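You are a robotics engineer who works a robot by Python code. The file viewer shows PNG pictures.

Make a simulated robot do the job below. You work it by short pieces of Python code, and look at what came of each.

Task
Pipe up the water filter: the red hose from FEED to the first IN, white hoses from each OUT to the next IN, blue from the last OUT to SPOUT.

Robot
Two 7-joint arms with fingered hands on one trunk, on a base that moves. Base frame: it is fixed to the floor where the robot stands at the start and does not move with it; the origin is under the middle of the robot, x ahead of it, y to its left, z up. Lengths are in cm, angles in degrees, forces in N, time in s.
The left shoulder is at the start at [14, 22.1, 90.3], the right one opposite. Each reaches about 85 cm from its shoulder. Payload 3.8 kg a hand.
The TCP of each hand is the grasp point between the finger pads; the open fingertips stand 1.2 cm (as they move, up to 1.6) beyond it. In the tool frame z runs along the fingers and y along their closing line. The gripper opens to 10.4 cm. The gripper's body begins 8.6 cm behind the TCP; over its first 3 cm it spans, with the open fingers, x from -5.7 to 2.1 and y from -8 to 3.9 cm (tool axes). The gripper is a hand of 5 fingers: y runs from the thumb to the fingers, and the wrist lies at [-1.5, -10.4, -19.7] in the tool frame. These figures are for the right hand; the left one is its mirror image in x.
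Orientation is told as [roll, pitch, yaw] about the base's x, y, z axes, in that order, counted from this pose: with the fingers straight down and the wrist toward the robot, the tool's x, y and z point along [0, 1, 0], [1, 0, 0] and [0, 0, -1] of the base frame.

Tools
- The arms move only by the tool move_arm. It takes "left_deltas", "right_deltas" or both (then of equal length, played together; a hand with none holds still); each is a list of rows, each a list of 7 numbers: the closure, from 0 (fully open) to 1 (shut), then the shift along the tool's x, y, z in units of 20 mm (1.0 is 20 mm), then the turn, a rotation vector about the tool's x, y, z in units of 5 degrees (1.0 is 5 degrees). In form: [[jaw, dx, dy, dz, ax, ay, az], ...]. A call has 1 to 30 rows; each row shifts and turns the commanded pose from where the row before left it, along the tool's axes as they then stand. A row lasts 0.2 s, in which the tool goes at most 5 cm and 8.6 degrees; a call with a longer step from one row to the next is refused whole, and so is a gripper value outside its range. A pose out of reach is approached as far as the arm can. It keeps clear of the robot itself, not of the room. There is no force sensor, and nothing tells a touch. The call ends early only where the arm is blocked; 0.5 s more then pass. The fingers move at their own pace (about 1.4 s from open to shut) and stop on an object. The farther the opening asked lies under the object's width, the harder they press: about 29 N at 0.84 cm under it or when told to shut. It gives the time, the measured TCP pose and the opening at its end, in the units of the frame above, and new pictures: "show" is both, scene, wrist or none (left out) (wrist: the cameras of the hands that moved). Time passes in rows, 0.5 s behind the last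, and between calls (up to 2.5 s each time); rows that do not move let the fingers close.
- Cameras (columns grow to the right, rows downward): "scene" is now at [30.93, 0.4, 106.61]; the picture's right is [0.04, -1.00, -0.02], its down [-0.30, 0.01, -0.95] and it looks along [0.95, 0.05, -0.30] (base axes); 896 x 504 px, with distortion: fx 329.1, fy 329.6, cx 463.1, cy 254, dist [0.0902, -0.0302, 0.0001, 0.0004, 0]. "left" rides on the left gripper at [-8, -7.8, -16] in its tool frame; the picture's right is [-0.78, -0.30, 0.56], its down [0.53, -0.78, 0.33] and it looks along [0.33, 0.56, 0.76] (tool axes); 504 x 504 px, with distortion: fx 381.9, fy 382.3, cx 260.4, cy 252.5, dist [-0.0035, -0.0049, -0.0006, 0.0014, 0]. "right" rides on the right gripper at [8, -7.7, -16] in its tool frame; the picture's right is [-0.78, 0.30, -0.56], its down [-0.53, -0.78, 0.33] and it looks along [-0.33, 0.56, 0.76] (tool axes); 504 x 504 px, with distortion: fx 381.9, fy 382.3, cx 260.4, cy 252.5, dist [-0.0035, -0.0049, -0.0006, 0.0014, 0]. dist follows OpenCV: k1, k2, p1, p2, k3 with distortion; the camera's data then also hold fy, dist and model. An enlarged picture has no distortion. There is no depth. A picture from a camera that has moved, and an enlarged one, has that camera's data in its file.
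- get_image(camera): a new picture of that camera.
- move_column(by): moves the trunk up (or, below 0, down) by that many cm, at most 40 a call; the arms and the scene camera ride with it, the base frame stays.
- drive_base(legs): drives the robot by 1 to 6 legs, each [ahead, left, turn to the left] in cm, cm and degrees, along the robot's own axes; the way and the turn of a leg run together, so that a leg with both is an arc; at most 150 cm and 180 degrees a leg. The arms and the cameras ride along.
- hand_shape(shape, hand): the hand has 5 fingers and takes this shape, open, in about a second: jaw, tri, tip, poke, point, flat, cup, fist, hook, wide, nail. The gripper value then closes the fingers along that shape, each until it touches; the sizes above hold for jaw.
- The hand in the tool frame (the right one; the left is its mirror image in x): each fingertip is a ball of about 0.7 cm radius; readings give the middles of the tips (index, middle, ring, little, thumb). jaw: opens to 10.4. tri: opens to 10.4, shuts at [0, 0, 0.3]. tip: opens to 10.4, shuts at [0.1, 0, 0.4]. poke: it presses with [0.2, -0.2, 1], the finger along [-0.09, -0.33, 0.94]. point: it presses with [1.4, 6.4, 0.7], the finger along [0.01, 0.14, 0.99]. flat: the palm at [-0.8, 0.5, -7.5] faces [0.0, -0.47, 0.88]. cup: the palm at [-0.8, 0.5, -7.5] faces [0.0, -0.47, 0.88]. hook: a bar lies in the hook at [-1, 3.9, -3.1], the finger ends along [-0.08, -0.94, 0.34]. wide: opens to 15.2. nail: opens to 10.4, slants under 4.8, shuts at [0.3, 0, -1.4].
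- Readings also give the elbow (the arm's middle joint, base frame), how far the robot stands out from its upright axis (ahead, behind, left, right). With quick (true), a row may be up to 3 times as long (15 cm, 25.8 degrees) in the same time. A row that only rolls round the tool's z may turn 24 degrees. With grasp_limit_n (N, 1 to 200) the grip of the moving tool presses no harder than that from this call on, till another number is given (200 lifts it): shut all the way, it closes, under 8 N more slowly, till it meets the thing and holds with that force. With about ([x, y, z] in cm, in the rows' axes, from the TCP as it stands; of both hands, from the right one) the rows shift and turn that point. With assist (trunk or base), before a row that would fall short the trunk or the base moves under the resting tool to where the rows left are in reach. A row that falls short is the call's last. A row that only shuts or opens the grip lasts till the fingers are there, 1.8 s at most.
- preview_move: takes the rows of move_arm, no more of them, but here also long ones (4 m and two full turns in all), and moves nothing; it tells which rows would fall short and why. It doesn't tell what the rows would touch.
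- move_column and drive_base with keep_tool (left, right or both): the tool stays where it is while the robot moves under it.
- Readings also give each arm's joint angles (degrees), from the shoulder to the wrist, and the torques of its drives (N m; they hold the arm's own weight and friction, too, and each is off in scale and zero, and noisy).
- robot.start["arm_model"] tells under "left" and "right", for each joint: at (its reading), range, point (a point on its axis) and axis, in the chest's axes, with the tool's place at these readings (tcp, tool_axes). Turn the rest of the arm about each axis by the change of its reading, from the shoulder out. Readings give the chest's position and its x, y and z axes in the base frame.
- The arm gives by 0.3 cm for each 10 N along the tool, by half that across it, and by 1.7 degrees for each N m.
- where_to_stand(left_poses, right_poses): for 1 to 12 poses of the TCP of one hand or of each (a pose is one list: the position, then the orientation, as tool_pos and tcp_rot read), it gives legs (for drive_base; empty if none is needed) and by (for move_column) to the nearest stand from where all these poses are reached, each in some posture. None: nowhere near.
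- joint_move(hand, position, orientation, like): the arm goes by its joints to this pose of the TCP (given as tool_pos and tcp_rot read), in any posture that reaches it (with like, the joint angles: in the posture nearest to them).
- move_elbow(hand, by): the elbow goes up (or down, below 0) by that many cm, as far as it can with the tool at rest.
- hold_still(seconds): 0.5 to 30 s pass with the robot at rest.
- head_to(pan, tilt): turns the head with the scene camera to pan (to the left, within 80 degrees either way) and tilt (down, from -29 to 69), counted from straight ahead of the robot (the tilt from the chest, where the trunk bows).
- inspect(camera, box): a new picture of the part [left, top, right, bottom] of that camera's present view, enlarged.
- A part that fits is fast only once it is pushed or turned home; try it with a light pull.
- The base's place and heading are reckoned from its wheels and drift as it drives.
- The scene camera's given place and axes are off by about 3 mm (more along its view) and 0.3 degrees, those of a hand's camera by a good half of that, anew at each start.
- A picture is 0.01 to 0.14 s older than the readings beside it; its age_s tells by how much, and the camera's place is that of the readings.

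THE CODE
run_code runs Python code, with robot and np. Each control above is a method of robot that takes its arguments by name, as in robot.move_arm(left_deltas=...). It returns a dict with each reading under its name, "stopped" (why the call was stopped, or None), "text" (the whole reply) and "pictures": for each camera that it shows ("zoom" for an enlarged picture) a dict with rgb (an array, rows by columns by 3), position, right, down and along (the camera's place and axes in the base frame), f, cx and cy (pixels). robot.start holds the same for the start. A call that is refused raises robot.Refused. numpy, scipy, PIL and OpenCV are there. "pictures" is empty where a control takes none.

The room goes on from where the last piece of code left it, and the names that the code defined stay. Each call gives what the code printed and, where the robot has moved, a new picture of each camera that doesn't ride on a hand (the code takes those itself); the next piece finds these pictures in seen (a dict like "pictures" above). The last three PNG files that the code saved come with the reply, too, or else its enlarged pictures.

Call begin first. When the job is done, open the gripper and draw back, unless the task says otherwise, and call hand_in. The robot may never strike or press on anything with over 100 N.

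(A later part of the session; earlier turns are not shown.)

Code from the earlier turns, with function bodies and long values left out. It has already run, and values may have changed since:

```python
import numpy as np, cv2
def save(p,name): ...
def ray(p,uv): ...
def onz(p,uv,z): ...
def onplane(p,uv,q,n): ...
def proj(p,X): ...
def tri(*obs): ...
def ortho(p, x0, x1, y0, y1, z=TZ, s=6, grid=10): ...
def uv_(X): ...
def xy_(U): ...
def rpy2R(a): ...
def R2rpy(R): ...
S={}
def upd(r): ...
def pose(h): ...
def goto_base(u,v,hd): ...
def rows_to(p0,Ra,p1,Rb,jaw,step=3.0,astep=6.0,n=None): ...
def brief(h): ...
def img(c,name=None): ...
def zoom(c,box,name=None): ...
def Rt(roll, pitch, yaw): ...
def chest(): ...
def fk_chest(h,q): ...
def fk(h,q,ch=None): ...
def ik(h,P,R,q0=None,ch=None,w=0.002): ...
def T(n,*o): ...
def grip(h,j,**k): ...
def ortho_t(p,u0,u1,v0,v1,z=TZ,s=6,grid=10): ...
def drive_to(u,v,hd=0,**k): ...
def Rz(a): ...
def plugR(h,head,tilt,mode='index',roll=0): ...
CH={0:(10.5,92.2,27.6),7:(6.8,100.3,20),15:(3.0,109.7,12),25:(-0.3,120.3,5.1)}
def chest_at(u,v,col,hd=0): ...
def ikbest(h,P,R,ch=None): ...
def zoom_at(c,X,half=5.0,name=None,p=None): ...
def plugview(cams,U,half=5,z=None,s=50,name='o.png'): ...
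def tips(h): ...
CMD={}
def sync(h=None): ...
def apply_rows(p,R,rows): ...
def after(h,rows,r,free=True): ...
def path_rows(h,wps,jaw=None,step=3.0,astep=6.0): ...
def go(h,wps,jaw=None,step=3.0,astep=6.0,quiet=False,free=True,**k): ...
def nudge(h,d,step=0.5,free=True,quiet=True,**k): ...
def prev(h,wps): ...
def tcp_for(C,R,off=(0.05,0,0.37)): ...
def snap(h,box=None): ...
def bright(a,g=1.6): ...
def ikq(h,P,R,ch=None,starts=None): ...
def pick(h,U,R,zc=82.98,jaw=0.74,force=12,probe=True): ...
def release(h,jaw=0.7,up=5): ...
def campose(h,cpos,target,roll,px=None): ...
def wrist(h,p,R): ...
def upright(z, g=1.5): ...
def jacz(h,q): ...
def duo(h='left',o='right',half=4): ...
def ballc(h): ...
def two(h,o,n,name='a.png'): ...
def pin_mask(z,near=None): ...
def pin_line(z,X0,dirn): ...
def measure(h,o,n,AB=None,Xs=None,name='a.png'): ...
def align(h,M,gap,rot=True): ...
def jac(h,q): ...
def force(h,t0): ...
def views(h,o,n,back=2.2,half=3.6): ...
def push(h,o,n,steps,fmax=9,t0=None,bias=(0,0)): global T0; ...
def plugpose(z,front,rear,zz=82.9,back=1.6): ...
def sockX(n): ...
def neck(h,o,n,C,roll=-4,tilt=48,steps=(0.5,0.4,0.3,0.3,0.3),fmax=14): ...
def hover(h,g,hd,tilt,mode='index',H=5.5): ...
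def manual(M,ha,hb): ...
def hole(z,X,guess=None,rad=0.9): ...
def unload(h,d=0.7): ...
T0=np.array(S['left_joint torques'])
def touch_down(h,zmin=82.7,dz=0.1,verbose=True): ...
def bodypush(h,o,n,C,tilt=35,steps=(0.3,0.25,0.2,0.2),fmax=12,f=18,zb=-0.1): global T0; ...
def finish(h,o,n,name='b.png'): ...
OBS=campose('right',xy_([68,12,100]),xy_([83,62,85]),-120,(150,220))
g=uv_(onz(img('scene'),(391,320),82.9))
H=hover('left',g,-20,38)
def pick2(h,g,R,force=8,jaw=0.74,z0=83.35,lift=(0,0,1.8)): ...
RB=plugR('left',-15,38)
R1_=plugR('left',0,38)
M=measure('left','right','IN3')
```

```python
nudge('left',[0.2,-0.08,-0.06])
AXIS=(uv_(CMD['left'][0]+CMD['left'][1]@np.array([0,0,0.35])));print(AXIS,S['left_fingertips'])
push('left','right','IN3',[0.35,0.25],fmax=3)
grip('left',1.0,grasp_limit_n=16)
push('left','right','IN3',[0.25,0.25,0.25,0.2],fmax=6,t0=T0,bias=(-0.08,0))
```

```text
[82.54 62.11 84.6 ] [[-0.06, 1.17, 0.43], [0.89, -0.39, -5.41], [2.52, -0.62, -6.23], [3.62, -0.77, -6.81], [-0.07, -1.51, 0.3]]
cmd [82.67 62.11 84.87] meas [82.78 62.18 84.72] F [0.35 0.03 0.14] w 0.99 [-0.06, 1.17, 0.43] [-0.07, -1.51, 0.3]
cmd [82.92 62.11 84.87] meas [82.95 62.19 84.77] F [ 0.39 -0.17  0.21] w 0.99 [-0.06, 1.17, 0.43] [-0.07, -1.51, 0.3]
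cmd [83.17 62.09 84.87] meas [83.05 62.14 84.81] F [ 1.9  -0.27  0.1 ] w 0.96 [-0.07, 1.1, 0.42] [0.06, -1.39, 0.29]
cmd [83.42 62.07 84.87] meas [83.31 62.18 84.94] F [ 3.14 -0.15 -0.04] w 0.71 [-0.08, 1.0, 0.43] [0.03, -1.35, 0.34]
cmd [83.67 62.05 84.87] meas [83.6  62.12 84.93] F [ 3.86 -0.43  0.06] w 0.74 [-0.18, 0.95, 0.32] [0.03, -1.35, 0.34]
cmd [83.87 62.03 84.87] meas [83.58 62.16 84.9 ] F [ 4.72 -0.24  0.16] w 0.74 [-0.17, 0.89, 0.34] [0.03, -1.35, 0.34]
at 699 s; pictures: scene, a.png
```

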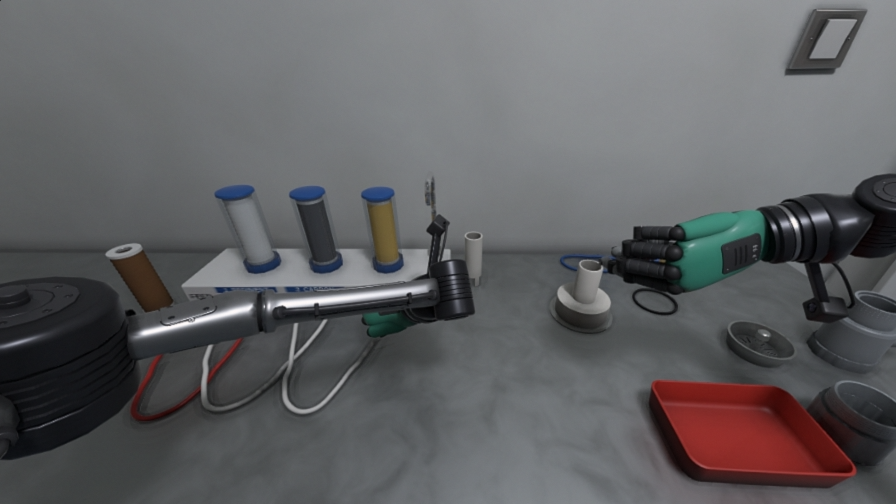

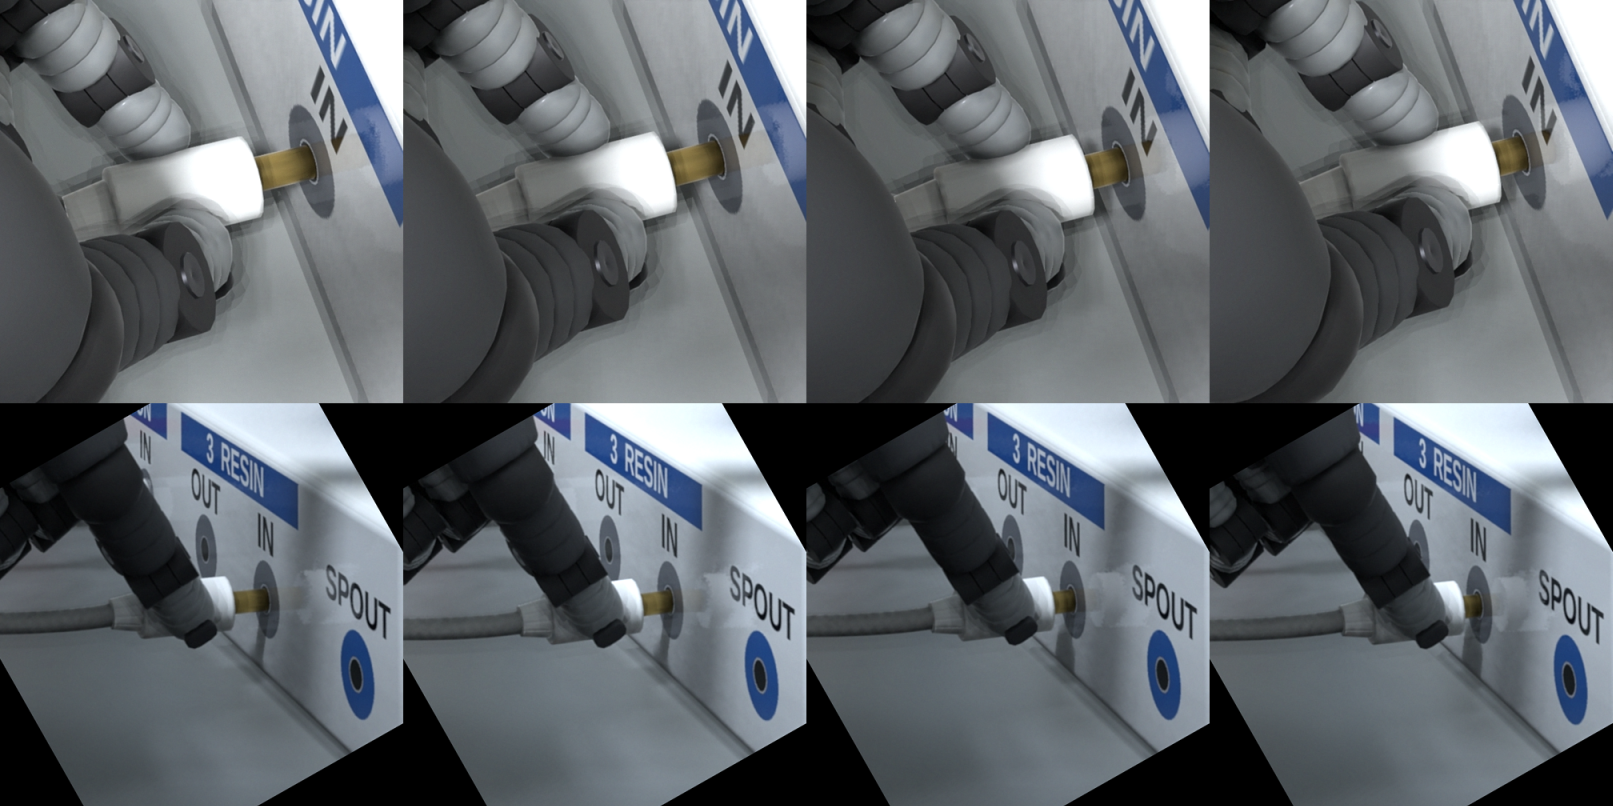

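```python
nudge('left',[-0.3,0.03,0],step=0.3,free=False)
bodypush('left','right','IN3',[83.7,61.95,84.22],tilt=38,steps=(0.35,0.3,0.25,0.2,0.2),fmax=12)
```

```text
left uvz [83.44 62.15 84.37] rpy [-37.9, 1.9, 70.9] w 2.64 elbow [ 54.02  80.18 105.96] q [95.0, 22.9, -98.0, 88.1, 39.7, -101.3, 168.9] t 702.0
0.87 [0.0, 1.04, 0.41] [-0.17, -1.19, 0.22] [-0.26 -0.58  1.13]
cmd [83.79 61.96 84.41] meas [83.71 61.99 84.42] F [ 4.33 -1.2   1.3 ] w 0.82 [0.0, 1.04, 0.41] [-0.01, -1.44, 0.25]
cmd [84.09 61.93 84.38] meas [83.68 62.07 84.39] F [ 7.79 -1.56  1.47] w 0.82 [0.0, 1.04, 0.41] [-0.01, -1.44, 0.25]
cmd [84.34 61.91 84.36] meas [83.78 62.02 84.36] F [ 9.06 -1.67  1.96] w 0.82 [0.0, 1.04, 0.41] [0.12, -1.37, 0.19]
cmd [84.54 61.89 84.34] meas [83.94 62.05 84.39] F [12.42 -1.18  1.9 ] w 0.82 [0.0, 1.04, 0.41] [0.12, -1.37, 0.19]
at 707 s; pictures: scene, b.png, a.png
```

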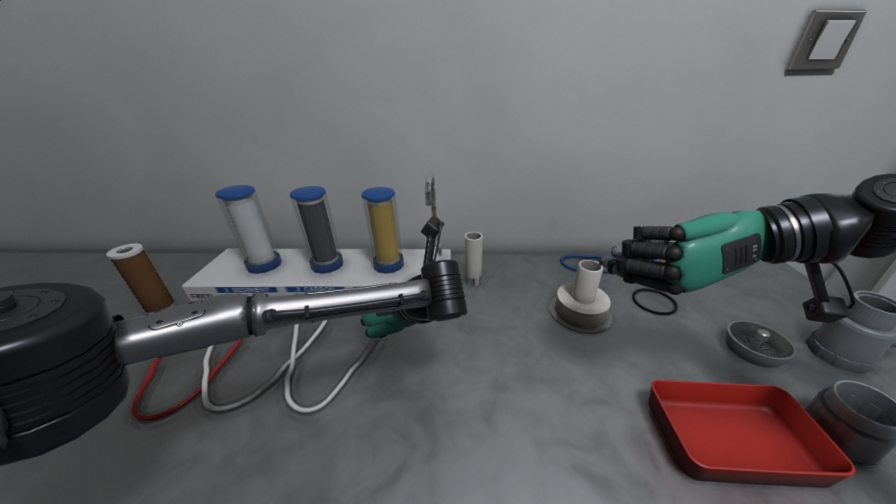

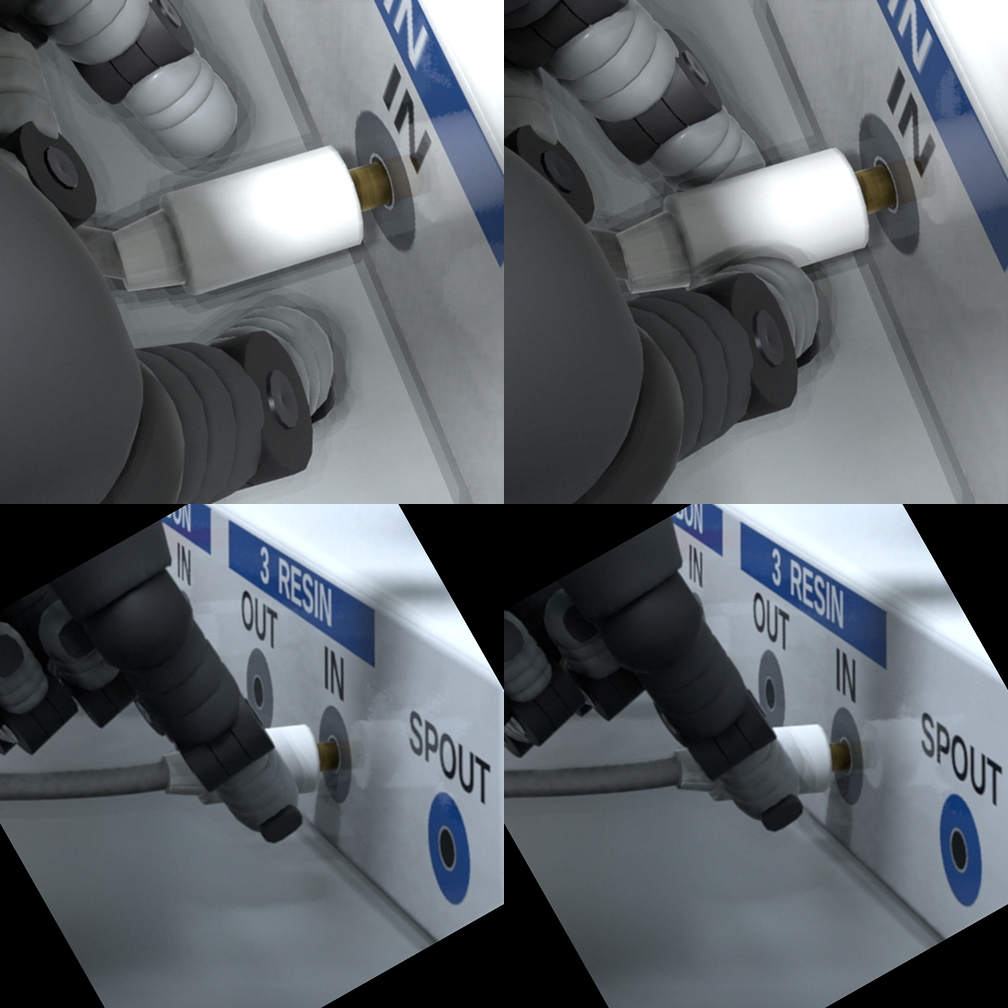

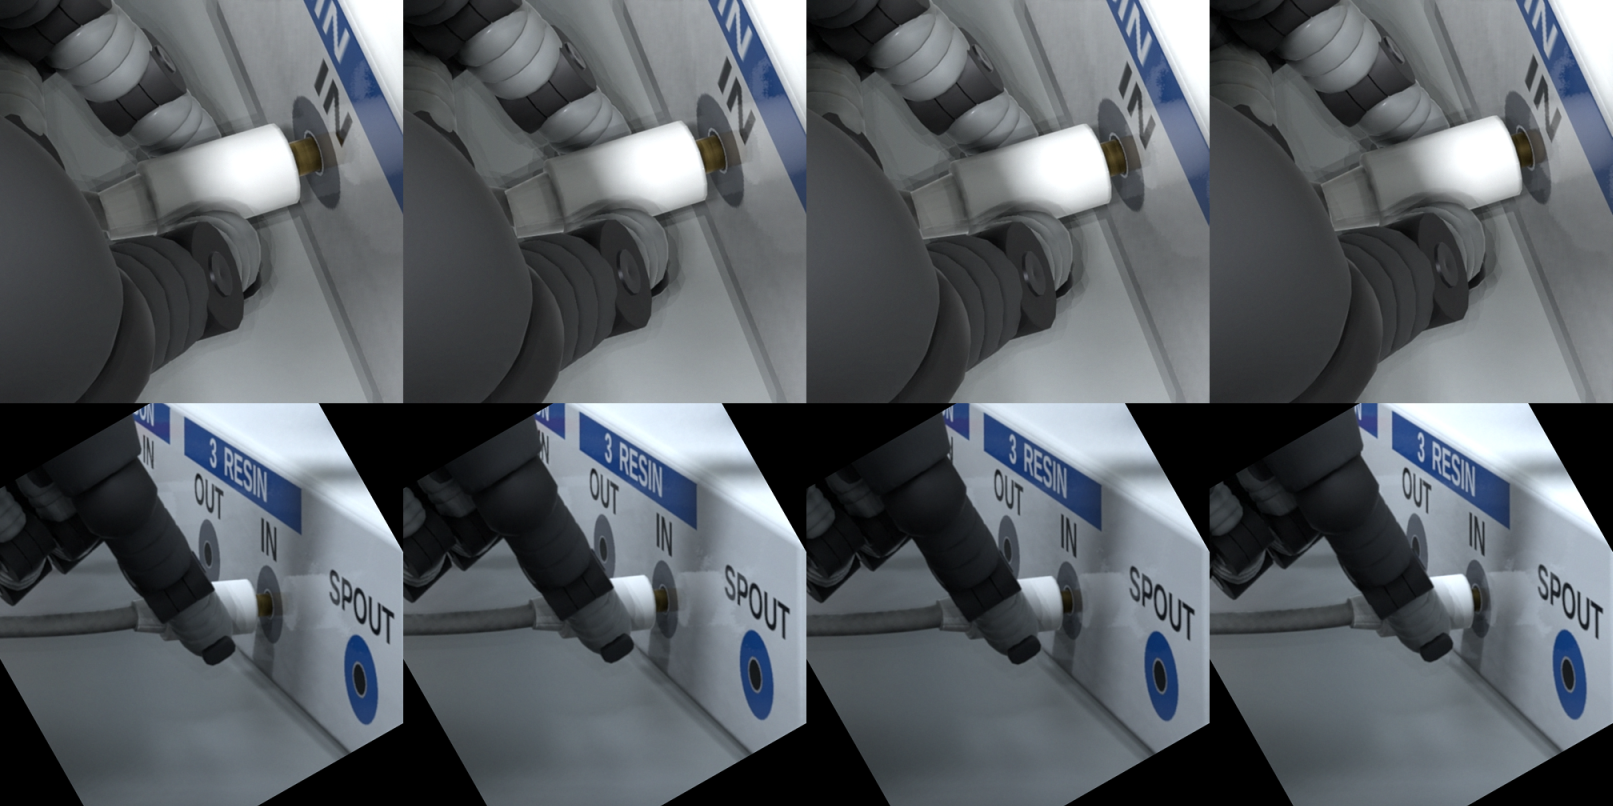

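```python
import inspect as _i
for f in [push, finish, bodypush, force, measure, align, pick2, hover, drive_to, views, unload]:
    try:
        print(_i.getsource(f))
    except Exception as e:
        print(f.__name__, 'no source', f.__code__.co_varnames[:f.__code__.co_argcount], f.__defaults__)
print(brief())
```

```text
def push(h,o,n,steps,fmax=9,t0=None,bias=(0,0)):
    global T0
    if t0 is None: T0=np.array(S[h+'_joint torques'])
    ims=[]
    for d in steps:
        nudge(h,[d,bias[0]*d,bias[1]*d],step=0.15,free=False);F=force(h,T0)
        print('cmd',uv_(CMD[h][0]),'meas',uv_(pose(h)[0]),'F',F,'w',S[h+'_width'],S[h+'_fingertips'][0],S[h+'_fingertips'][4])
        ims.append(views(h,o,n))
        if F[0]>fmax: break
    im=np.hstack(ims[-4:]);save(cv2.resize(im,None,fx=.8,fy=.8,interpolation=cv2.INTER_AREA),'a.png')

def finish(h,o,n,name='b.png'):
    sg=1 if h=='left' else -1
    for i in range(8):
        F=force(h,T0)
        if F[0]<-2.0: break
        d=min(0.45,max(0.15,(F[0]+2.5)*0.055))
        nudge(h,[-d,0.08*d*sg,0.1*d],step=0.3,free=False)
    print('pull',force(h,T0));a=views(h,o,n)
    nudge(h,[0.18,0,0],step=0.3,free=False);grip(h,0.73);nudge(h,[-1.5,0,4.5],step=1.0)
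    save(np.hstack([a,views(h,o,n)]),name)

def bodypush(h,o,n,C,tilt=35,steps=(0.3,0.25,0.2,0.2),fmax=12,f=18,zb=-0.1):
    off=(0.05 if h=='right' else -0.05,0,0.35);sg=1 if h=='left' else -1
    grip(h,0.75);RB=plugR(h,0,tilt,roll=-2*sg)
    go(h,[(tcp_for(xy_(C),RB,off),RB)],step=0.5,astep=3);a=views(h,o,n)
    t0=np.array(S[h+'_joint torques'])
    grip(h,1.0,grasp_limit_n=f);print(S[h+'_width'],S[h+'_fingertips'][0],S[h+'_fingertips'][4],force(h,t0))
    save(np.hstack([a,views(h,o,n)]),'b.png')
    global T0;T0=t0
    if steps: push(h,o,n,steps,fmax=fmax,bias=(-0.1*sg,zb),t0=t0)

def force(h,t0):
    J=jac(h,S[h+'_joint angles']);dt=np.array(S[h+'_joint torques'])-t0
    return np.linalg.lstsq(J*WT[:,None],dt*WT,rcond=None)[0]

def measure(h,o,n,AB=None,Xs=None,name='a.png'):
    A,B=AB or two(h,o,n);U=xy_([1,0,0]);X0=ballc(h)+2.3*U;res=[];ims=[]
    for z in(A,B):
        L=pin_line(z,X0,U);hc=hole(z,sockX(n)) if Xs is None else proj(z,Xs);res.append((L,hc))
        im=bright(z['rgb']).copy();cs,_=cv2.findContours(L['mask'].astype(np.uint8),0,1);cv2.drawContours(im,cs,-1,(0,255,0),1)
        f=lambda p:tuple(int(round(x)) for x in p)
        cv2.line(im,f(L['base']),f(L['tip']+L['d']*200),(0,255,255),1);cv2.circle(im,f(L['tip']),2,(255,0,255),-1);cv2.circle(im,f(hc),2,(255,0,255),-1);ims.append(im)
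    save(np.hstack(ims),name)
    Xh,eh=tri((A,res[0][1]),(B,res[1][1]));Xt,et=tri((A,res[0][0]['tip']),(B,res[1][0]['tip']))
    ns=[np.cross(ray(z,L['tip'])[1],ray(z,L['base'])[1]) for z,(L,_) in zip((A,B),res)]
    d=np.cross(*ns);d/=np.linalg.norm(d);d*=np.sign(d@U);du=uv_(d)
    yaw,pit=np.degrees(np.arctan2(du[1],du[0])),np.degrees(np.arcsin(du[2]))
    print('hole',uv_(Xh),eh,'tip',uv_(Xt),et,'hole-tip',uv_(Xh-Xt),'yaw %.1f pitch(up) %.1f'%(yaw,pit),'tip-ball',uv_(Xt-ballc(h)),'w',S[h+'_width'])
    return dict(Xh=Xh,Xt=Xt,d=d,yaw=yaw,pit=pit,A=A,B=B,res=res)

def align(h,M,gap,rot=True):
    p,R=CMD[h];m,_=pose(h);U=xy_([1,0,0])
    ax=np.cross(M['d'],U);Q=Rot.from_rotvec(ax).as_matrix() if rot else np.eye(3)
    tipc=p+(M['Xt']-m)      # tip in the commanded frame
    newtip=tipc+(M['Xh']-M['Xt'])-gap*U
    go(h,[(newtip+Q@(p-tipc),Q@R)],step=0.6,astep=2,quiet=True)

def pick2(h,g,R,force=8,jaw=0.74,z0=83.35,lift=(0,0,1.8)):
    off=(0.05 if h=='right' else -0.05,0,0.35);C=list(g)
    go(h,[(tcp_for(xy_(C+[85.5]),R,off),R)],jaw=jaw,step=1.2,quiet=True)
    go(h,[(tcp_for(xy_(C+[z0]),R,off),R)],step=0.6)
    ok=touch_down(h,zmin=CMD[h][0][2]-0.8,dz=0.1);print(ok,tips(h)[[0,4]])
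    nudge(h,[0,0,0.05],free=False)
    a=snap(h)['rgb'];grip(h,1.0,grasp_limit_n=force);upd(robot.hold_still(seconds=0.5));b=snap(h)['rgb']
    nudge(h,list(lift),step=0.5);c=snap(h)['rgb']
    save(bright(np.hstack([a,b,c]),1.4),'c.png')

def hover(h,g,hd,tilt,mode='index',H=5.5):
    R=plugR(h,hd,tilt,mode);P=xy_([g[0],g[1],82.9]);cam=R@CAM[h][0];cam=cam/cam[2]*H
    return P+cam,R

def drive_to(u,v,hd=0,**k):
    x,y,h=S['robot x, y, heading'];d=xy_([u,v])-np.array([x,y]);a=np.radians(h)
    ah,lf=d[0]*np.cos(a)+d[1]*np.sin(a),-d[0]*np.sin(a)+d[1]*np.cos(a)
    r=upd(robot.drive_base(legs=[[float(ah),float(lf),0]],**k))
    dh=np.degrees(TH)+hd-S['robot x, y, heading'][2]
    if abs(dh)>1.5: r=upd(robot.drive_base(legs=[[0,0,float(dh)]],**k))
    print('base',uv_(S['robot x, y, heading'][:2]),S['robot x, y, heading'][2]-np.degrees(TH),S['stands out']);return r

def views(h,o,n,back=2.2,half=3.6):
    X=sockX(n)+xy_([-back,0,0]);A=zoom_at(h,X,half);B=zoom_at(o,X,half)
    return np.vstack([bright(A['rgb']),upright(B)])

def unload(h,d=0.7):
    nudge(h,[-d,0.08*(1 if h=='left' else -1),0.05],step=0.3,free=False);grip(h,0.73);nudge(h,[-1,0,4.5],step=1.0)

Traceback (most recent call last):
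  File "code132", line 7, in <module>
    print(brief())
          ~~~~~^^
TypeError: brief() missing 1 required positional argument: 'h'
at 707 s; pictures: none, as the robot has not moved
```

```python
push('left','right','IN3',[0.15,0.15],fmax=14,t0=T0,bias=(+0.3,-0.5))
```

```text
cmd [84.69 61.93 84.26] meas [84.24 62.16 84.28] F [10.53 -1.03  0.15] w 0.82 [0.0, 1.04, 0.41] [0.12, -1.37, 0.19]
cmd [84.84 61.98 84.19] meas [84.33 62.11 84.44] F [12.24 -1.2  -1.08] w 0.82 [0.0, 1.04, 0.41] [0.12, -1.37, 0.19]
at 708 s; pictures: scene, a.png
```

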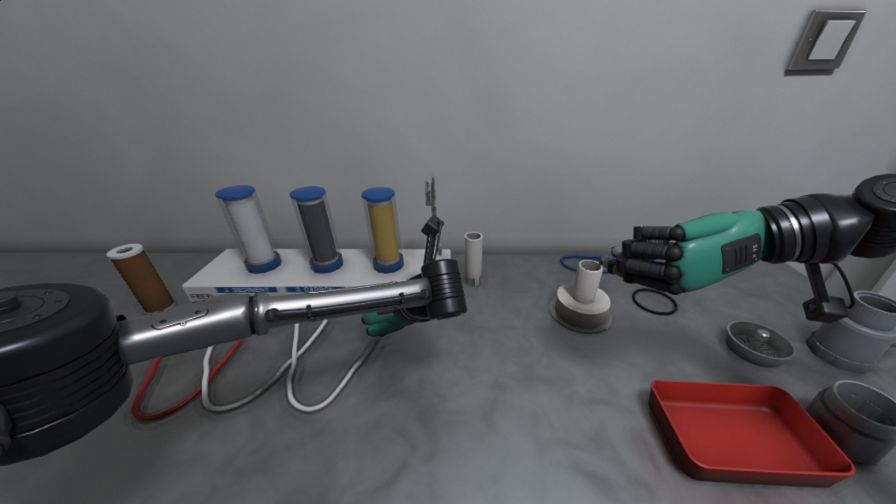

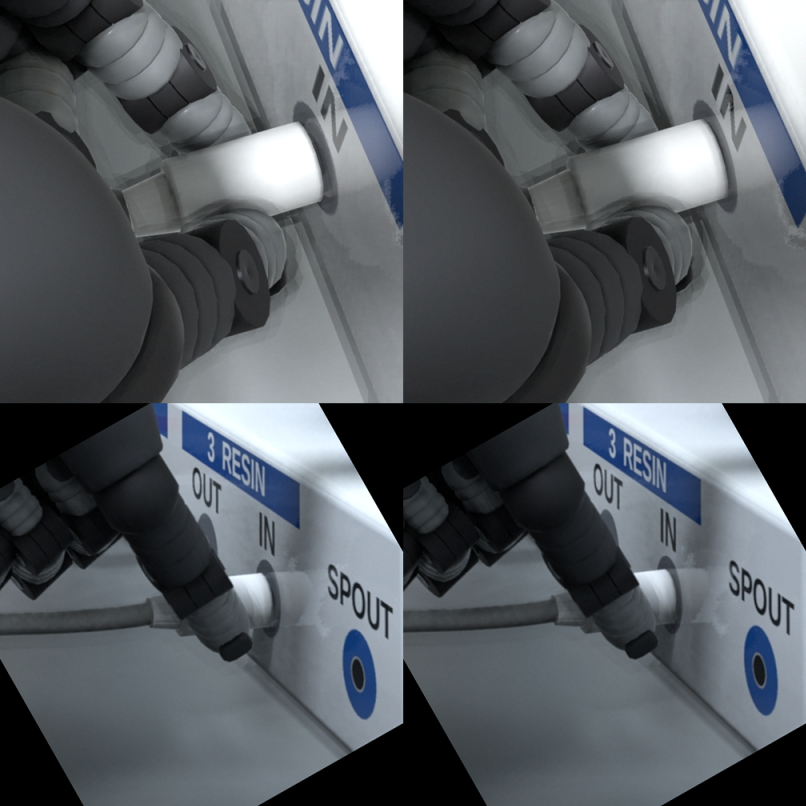

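```python
finish('left','right','IN3')
```

```text
pull [-3.89 -0.17 -1.22]
at 713 s; pictures: scene, b.png
```

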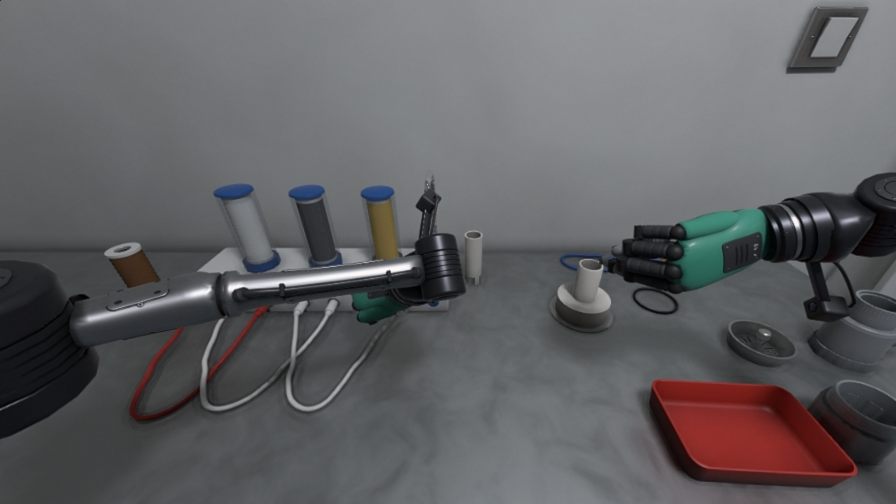

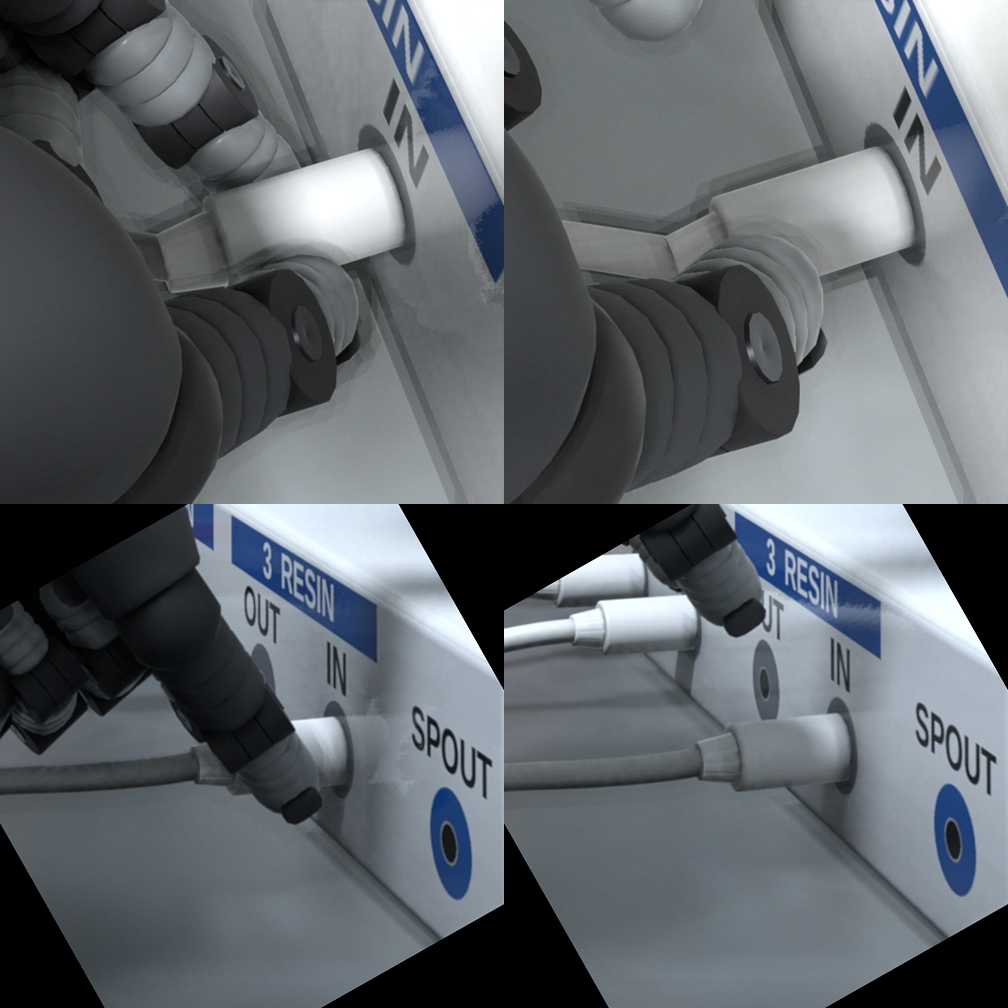

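```python
print(list(S.keys()))
brief('left');brief('right')
```

```text
['stopped', 'clock', 'left_tool_pos', 'left_tcp_rot', 'left_width', 'left_shape', 'left_fingertips', 'left_joint angles', 'left_joint torques', 'left_elbow', 'right_tool_pos', 'right_tcp_rot', 'right_width', 'right_shape', 'right_fingertips', 'right_joint angles', 'right_joint torques', 'right_elbow', 'trunk travel left (down, up)', 'robot x, y, heading', 'stands out', 'chest position', 'chest axes', 'head pan, tilt', "left joints allow a turn about the tool's z of", "right joints allow a turn about the tool's z of"]
left uvz [82.56 62.07 88.77] rpy [-37.9, 2.1, 71.0] w 3.04 elbow [ 53.92  81.25 107.63] q [98.6, 24.9, -95.2, 92.7, 42.3, -105.7, 167.2] t 713.2
right uvz [ 75.57  29.97 101.58] rpy [-71.6, 7.0, 114.1] w 1.03 elbow [ 37.71  -0.24 105.86] q [75.8, 73.2, -58.0, 99.4, 147.0, -61.0, -153.2] t 713.2
at 713 s; pictures: none, as the robot has not moved
```

```python
p,R=CMD['left']
go('left',[(p+xy_([-4,0,10]),R),(xy_([62,72,112]),plugR('left',-70,10))],step=3,astep=7)
p,R=CMD['right']
go('right',[(xy_([68,36,110]),R),(xy_([64,28,112]),plugR('right',-70,10,'little'))],astep=8)
print(S['trunk travel left (down, up)'],S['stands out'],uv_(S['chest position']),CH)
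```

```text
left uvz [ 62.09  72.11 111.97] rpy [-10.1, 0.0, 1.2] w 3.04 elbow [ 36.5   98.36 114.98] q [126.0, 72.0, -71.0, 128.5, 88.1, -100.4, 77.1] t 716.8
right uvz [ 64.06  27.83 111.99] rpy [-9.9, 0.2, 0.7] w 1.03 elbow [ 41.65   1.68 112.96] q [109.2, 64.4, -53.8, 123.5, 86.0, -100.7, 33.8] t 721.5
[-17.7, 27.9] [48.2, 35.7, 56.0, 54.9] [ 22.83  49.08 110.09] {0: (10.5, 92.2, 27.6), 7: (6.8, 100.3, 20), 15: (3.0, 109.7, 12), 25: (-0.3, 120.3, 5.1)}
at 721 s; pictures: scene
```

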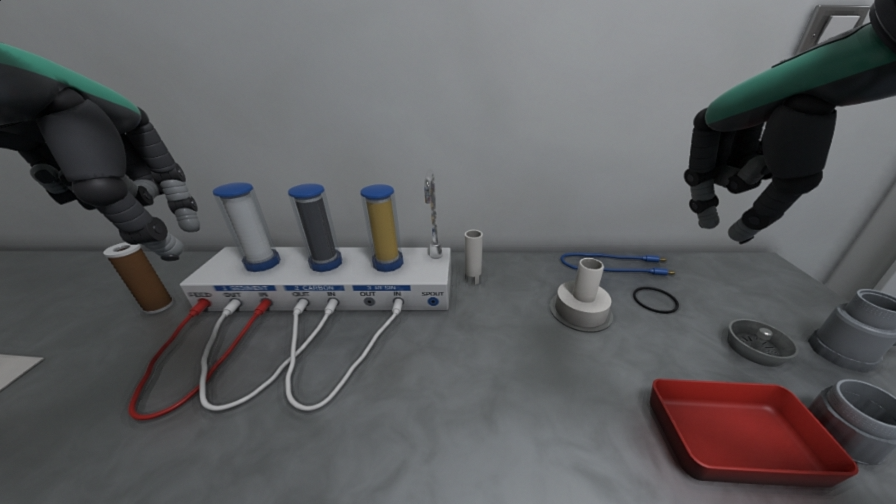

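```python
z1=zoom('scene',[170,240,470,409],'a.png')
z2=zoom('scene',[530,225,710,326],'b.png')
save(ortho_t(z2,82,110,0,35,z=82.7,s=22,grid=2),'c.png')
for col in (0,7,15):
  for bv in (10,18,26):
    ch=chest_at(22,bv,col)
    for tilt in (20,35):
        print(col,bv,tilt,ikbest('right',xy_([99.7,7.7,83.2]),plugR('right',-92,tilt,'little'),ch))
```

```text
0 10 20 e0.0/0 m17 q[122  -6 -70  39  39 -90  34] el[65 -7 94]
0 10 35 e0.0/0 m1 q[127 -22 -86  14  44 -85  24] el[62  1 95]
0 18 20 e0.0/0 m21 q[116   9 -62  56  34 -94  30] el[65 -6 91]
0 18 35 e0.0/0 m21 q[123   3 -79  49  37 -94  28] el[65 -3 94]
0 26 20 e0.0/0 m24 q[118  22 -69  65  44 -91  29] el[64 -5 92]
0 26 35 e0.0/0 m21 q[121  17 -77  62  37 -94  26] el[65 -2 93]
7 10 20 e0.1/0 m5 q[112 -18 -82  12  48 -71  30] el[ 59   0 100]
7 10 35 e1.5/2 m1 q[110 -22 -83  11  36 -76  28] el[58  2 99]
7 18 20 e0.0/0 m28 q[104   5 -68  44  34 -81  31] el[62 -4 97]
7 18 35 e0.0/0 m18 q[108  -5 -80  31  33 -81  28] el[61  1 99]
7 26 20 e0.0/0 m31 q[ 96  14 -53  55  24 -84  23] el[61 -1 94]
7 26 35 e0.0/0 m29 q[ 97   8 -58  49  14 -86  20] el[61  2 94]
15 10 20 e2.6/3 m6 q[ 95 -17 -85  11  44 -60  35] el[ 56  -1 106]
15 10 35 e4.1/5 m3 q[ 93 -20 -85  11  31 -65  34] el[ 55   1 105]
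15 18 20 e0.8/1 m9 q[ 94 -10 -77  11  40 -59  28] el[ 57   4 106]
15 18 35 e2.0/3 m9 q[ 93 -14 -85  11  32 -64  29] el[ 56   6 105]
15 26 20 e0.0/0 m25 q[ 92   5 -74  27  39 -61  26] el[ 58   4 105]
15 26 35 e0.5/1 m10 q[ 93  -7 -84  12  34 -61  24] el[ 57  10 105]
at 721 s; pictures: a.png, b.png, c.png
```

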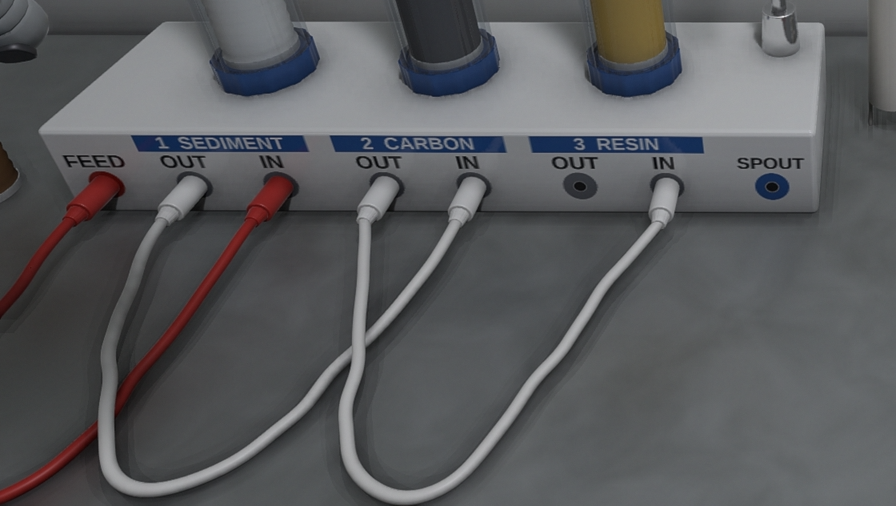

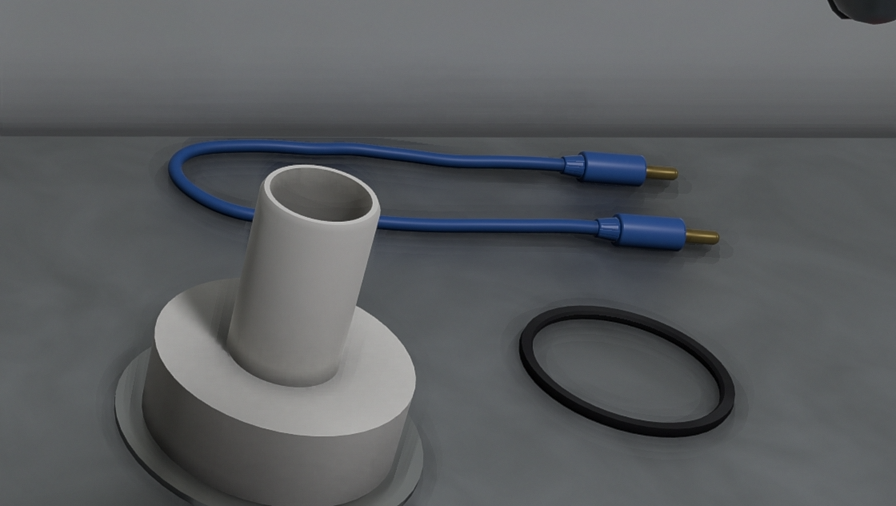

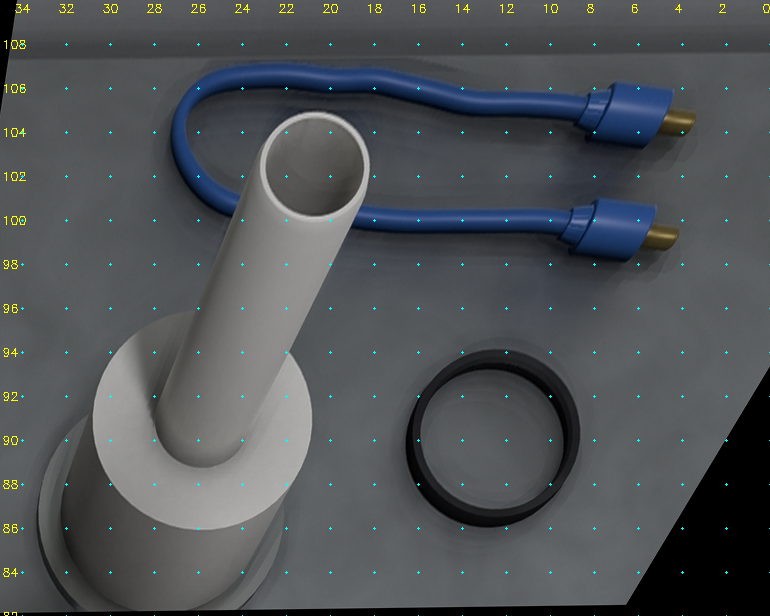

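```python
drive_to(21.5,24);sync()
print(S['stopped'],uv_(S['chest position']));brief('left');brief('right')
for col in (7,15):
    ch=chest_at(21.5,24,col)
    for P,hd,tl in [([99.7,7.7,83.2],-92,12),([99.7,7.7,90],-92,12),([99.5,10,100],-85,35),([99,13,115],-65,60),([98,14,128],-45,75),([95,14,137],-30,80),([75,14,137],-10,80)]:
        print(col,P,ikbest('right',xy_(P),plugR('right',hd,tl,'little'),ch))
```

```text
base [21.34 24.71] 0.8000000000000007 [48.2, 36.3, 56.2, 54.7]
None [ 24.35  25.02 110.  ]
left uvz [ 63.43  48.37 111.87] rpy [-10.3, -0.1, 1.6] w 3.04 elbow [ 37.54  74.13 115.12] q [126.1, 71.9, -70.9, 128.5, 88.1, -100.5, 77.2] t 723.5
right uvz [ 65.57   4.08 112.03] rpy [-10.1, 0.1, 1.1] w 1.03 elbow [ 43.12 -22.35 112.73] q [109.2, 64.4, -53.8, 123.5, 86.0, -100.6, 33.7] t 723.5
7 [99.7, 7.7, 83.2] e0.0/0 m39 q[105  18 -70  53  45 -76  32] el[61 -4 97]
7 [99.7, 7.7, 90] e0.0/0 m33 q[108  14 -61  48  41 -82  25] el[ 61  -3 100]
7 [99.5, 10, 100] e0.0/0 m22 q[124  -1 -76  29  42 -84   9] el[ 60   5 107]
7 [99, 13, 115] e0.0/0 m18 q[135  -5 -78  31  38 -79 -16] el[ 58   7 112]
7 [98, 14, 128] e0.0/0 m25 q[141   2 -69  39  40 -69 -38] el[ 57   4 115]
7 [95, 14, 137] e0.0/0 m23 q[147   5 -63  36  53 -63 -59] el[ 54   2 118]
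7 [75, 14, 137] e0.0/0 m30 q[139  28 -41  88  66 -85 -51] el[ 54 -10 114]
15 [99.7, 7.7, 83.2] e0.0/0 m21 q[ 93   4 -73  23  45 -58  25] el[ 57   3 105]
15 [99.7, 7.7, 90] e0.0/0 m26 q[ 98   6 -71  28  46 -65  23] el[ 58   2 108]
15 [99.5, 10, 100] e0.4/0 m10 q[108 -10 -78  12  40 -69   9] el[ 56  10 113]
15 [99, 13, 115] e0.0/0 m21 q[116  -2 -79  35  32 -74  -8] el[ 56   6 116]
15 [98, 14, 128] e0.0/0 m31 q[119   8 -68  53  29 -67 -30] el[ 56   1 118]
15 [95, 14, 137] e0.0/0 m37 q[123  14 -59  58  41 -62 -49] el[ 55  -3 121]
15 [75, 14, 137] e0.0/0 m35 q[113  35 -40 106  60 -80 -47] el[ 52 -13 116]
at 723 s; pictures: scene
```

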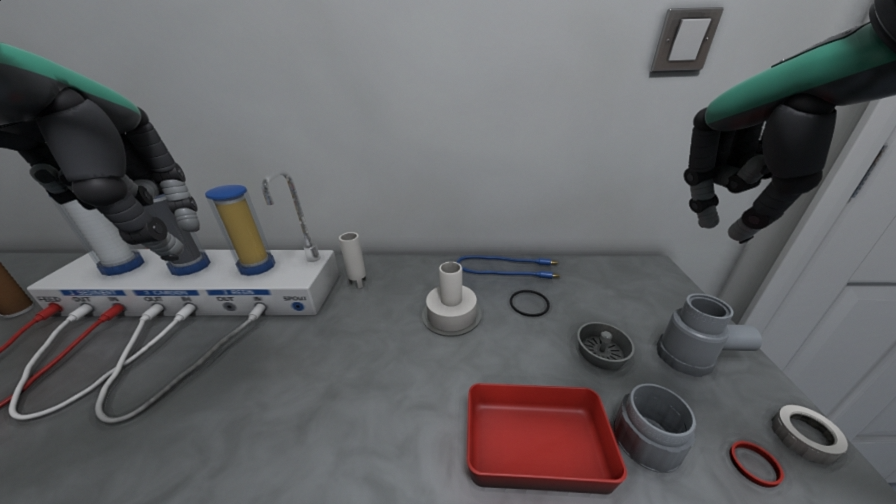

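```python
upd(robot.move_column(by=-4));sync()
print(uv_(S['chest position']),S['trunk travel left (down, up)'])
RB=plugR('right',-92,12,'little')
P,_=hover('right',[99.5,6.8],-92,12,'little',H=7)
print(uv_(P))
w=[(xy_([90,8,106]),RB),(xy_([uv_(P)[0],uv_(P)[1],98]),RB),(P,RB)]
print(prev('right',w))
go('right',w,jaw=0.74,step=2.5)
Z=plugview(['right'],[99.5,6.8],half=6,s=50,z=82.9)
img('right','a.png');
```

```text
[ 26.19  24.61 105.53] [-13.6, 32.0]
[95.84 12.51 89.9 ]
every row is in reach
right uvz [95.96 12.38 89.61] rpy [-12.2, 0.2, -20.9] w 2.64 elbow [ 59.06  -2.77 102.77] q [99.9, 17.4, -70.4, 58.5, 44.0, -80.9, 36.5] t 728.9
at 729 s; pictures: scene, o.png, a.png
```

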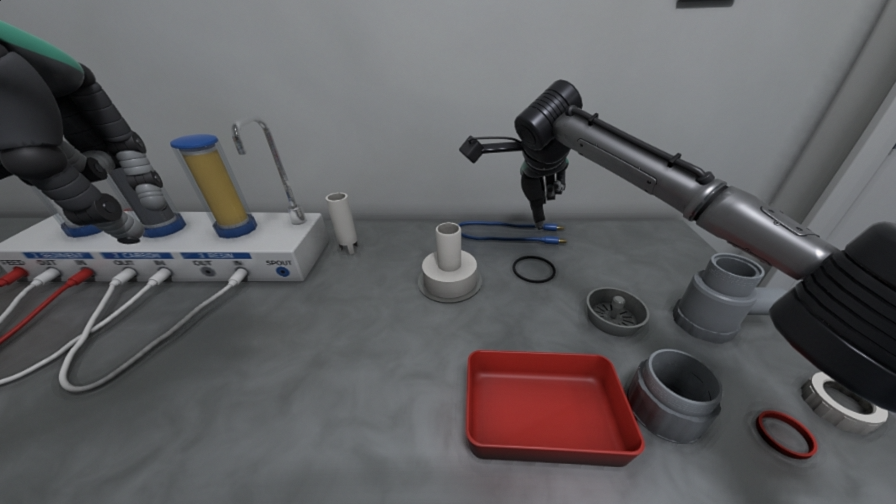

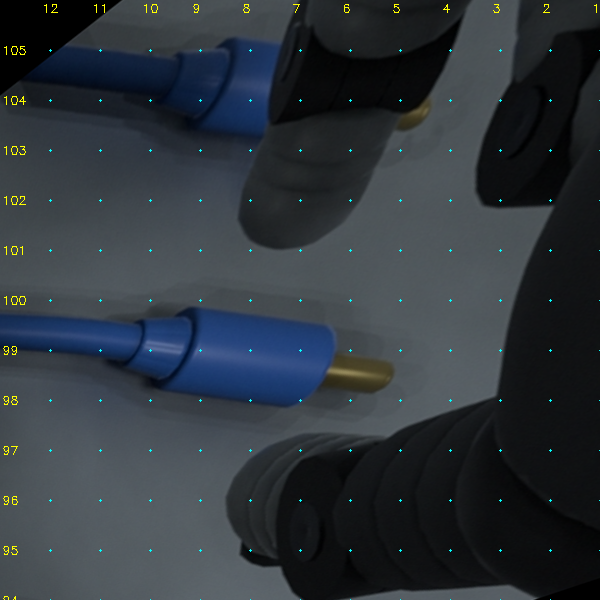

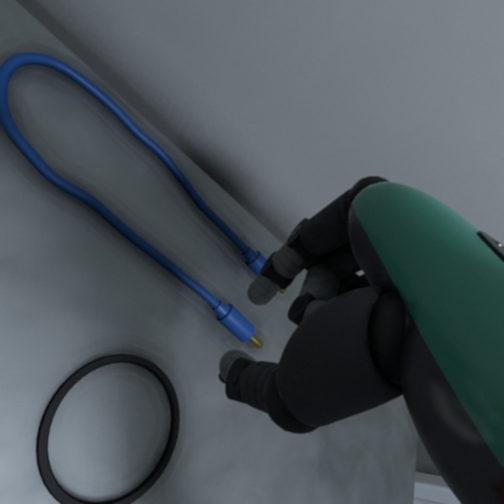

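```python
RB=plugR('right',-98,12,'little')
off=(0.05,0,0.35)
go('right',[(tcp_for(xy_([98.87,8.25,86.0]),RB,off),RB)],jaw=0.72,step=1.2)
print(tips('right'))
Z=plugview(['right'],[98.9,8.2],half=4,s=70,z=82.9)
import inspect as _i
```

```text
right uvz [99.    8.3  86.47] rpy [-12.1, 0.3, -26.8] w 2.78 elbow [ 59.37  -1.63 102.65] q [99.5, 14.9, -72.6, 45.9, 43.6, -74.7, 36.2] t 730.6
[[101.04   8.01  86.09]
 [ 98.77   8.47  91.23]
 [ 98.15   7.18  92.39]
 [ 97.96   6.14  93.21]
 [ 96.85   8.53  86.19]]
at 731 s; pictures: scene, o.png
```

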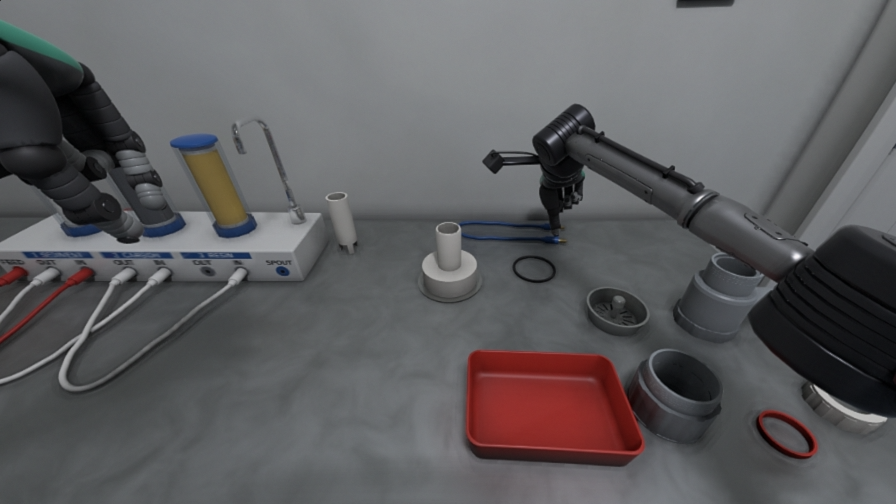

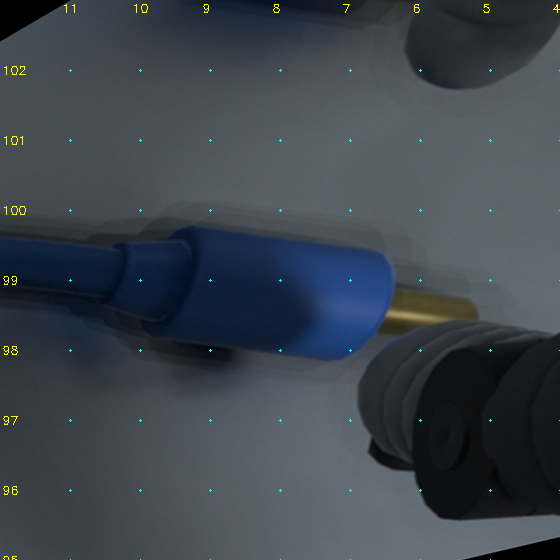

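```python
RB=plugR('right',-97,12,'little')
pick2('right',[98.83,8.3],RB,force=8,jaw=0.73,z0=83.45,lift=(0,0.2,1.8))
```

```text
right uvz [98.74  8.34 83.8 ] rpy [-12.2, 0.1, -26.0] w 2.78 elbow [ 59.    -2.15 101.2 ] q [96.8, 15.9, -72.9, 47.5, 42.2, -72.5, 37.3] t 732.4
83.7 83.78 [17.44 -0.43  6.42  2.48 -0.61  0.81  0.08] fz 0.3
83.6 83.53 [17.43 -0.45  6.45  2.24 -0.61  0.83  0.05] fz 0.2
83.5 83.42 [17.38 -0.53  6.37  2.22 -0.63  0.84  0.03] fz 0.2
83.4 83.33 [18.42  0.02  6.84  2.41 -0.6   0.6   0.04] fz -0.8
83.3 83.31 [17.1   0.46  6.58  2.28 -0.52  0.74  0.03] fz 0.6
83.2 83.29 [16.14 -0.5   5.9   2.19 -0.39  0.66  0.1 ] fz 2.2
True [[100.88   8.03  82.93]
 [ 96.68   8.49  83.  ]]
735.7 2.85 [0.06, 2.06, 0.36] [-0.01, -2.16, 0.3]
737.5 1.0 [0.09, 1.05, 0.41] [0.02, -1.38, 0.2]
738.7 0.84 [0.11, 1.15, 0.4] [0.08, -1.44, 0.27]
at 739 s; pictures: scene, c.png
```

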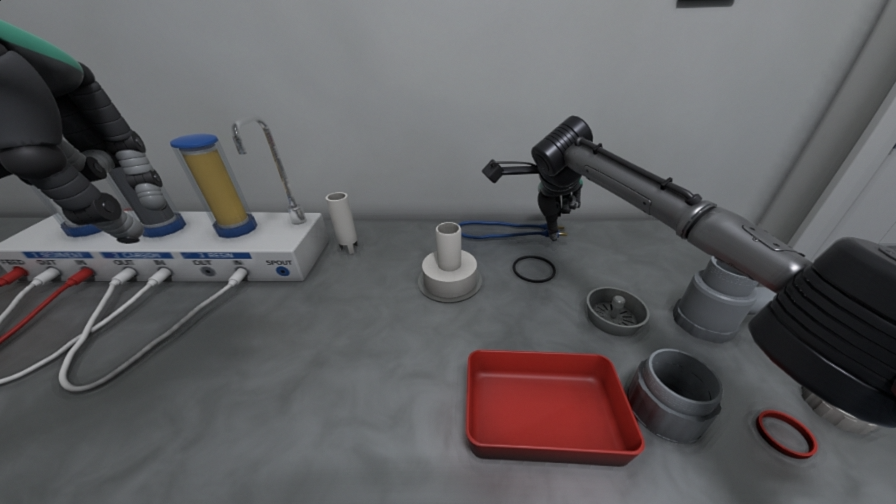

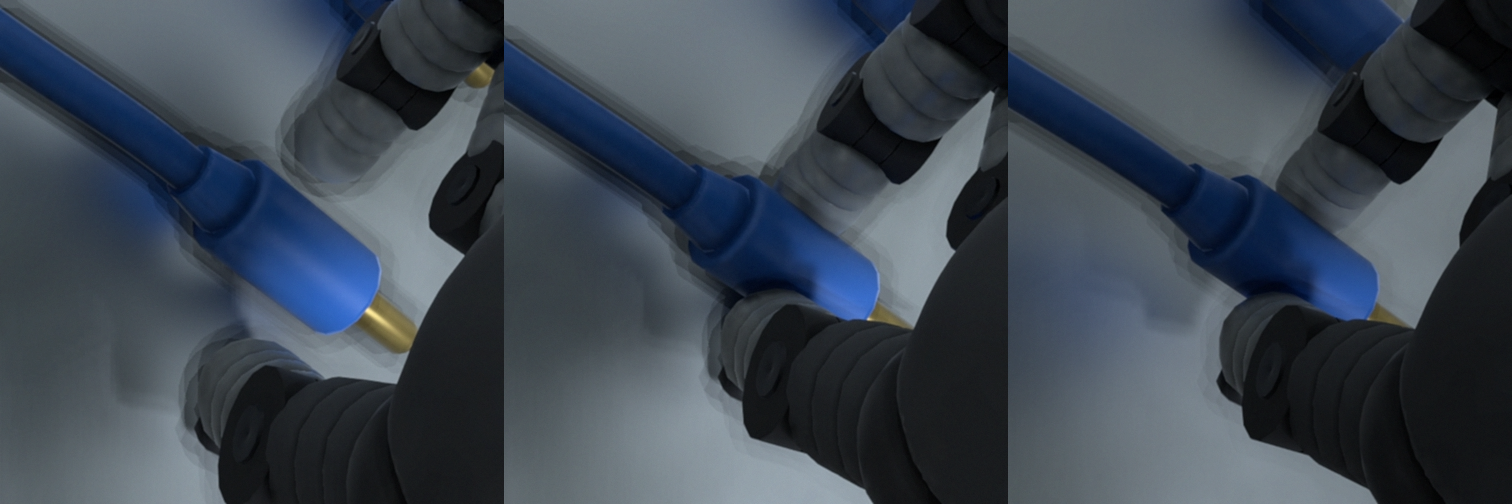

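```python
a=snap('right')['rgb'];upd(robot.hold_still(seconds=4));b=snap('right')['rgb']
go('right',[(xy_([99.2,10,90]),plugR('right',-95,20,'little'))],step=0.8,astep=3)
c=snap('right')['rgb'];save(bright(np.hstack([a,b,c]),1.4),'c.png')
```

```text
738.7 0.84 [0.11, 1.15, 0.4] [0.08, -1.44, 0.27]
742.9 0.97 [0.11, 1.15, 0.4] [0.08, -1.44, 0.27]
right uvz [99.04  9.88 89.94] rpy [-20.3, -0.3, -23.9] w 0.97 elbow [ 59.89   1.99 104.43] q [103.6, 8.0, -73.7, 39.3, 40.0, -77.9, 30.3] t 744.6
744.6 0.97 [0.11, 1.15, 0.4] [0.08, -1.44, 0.27]
at 745 s; pictures: scene, c.png
```

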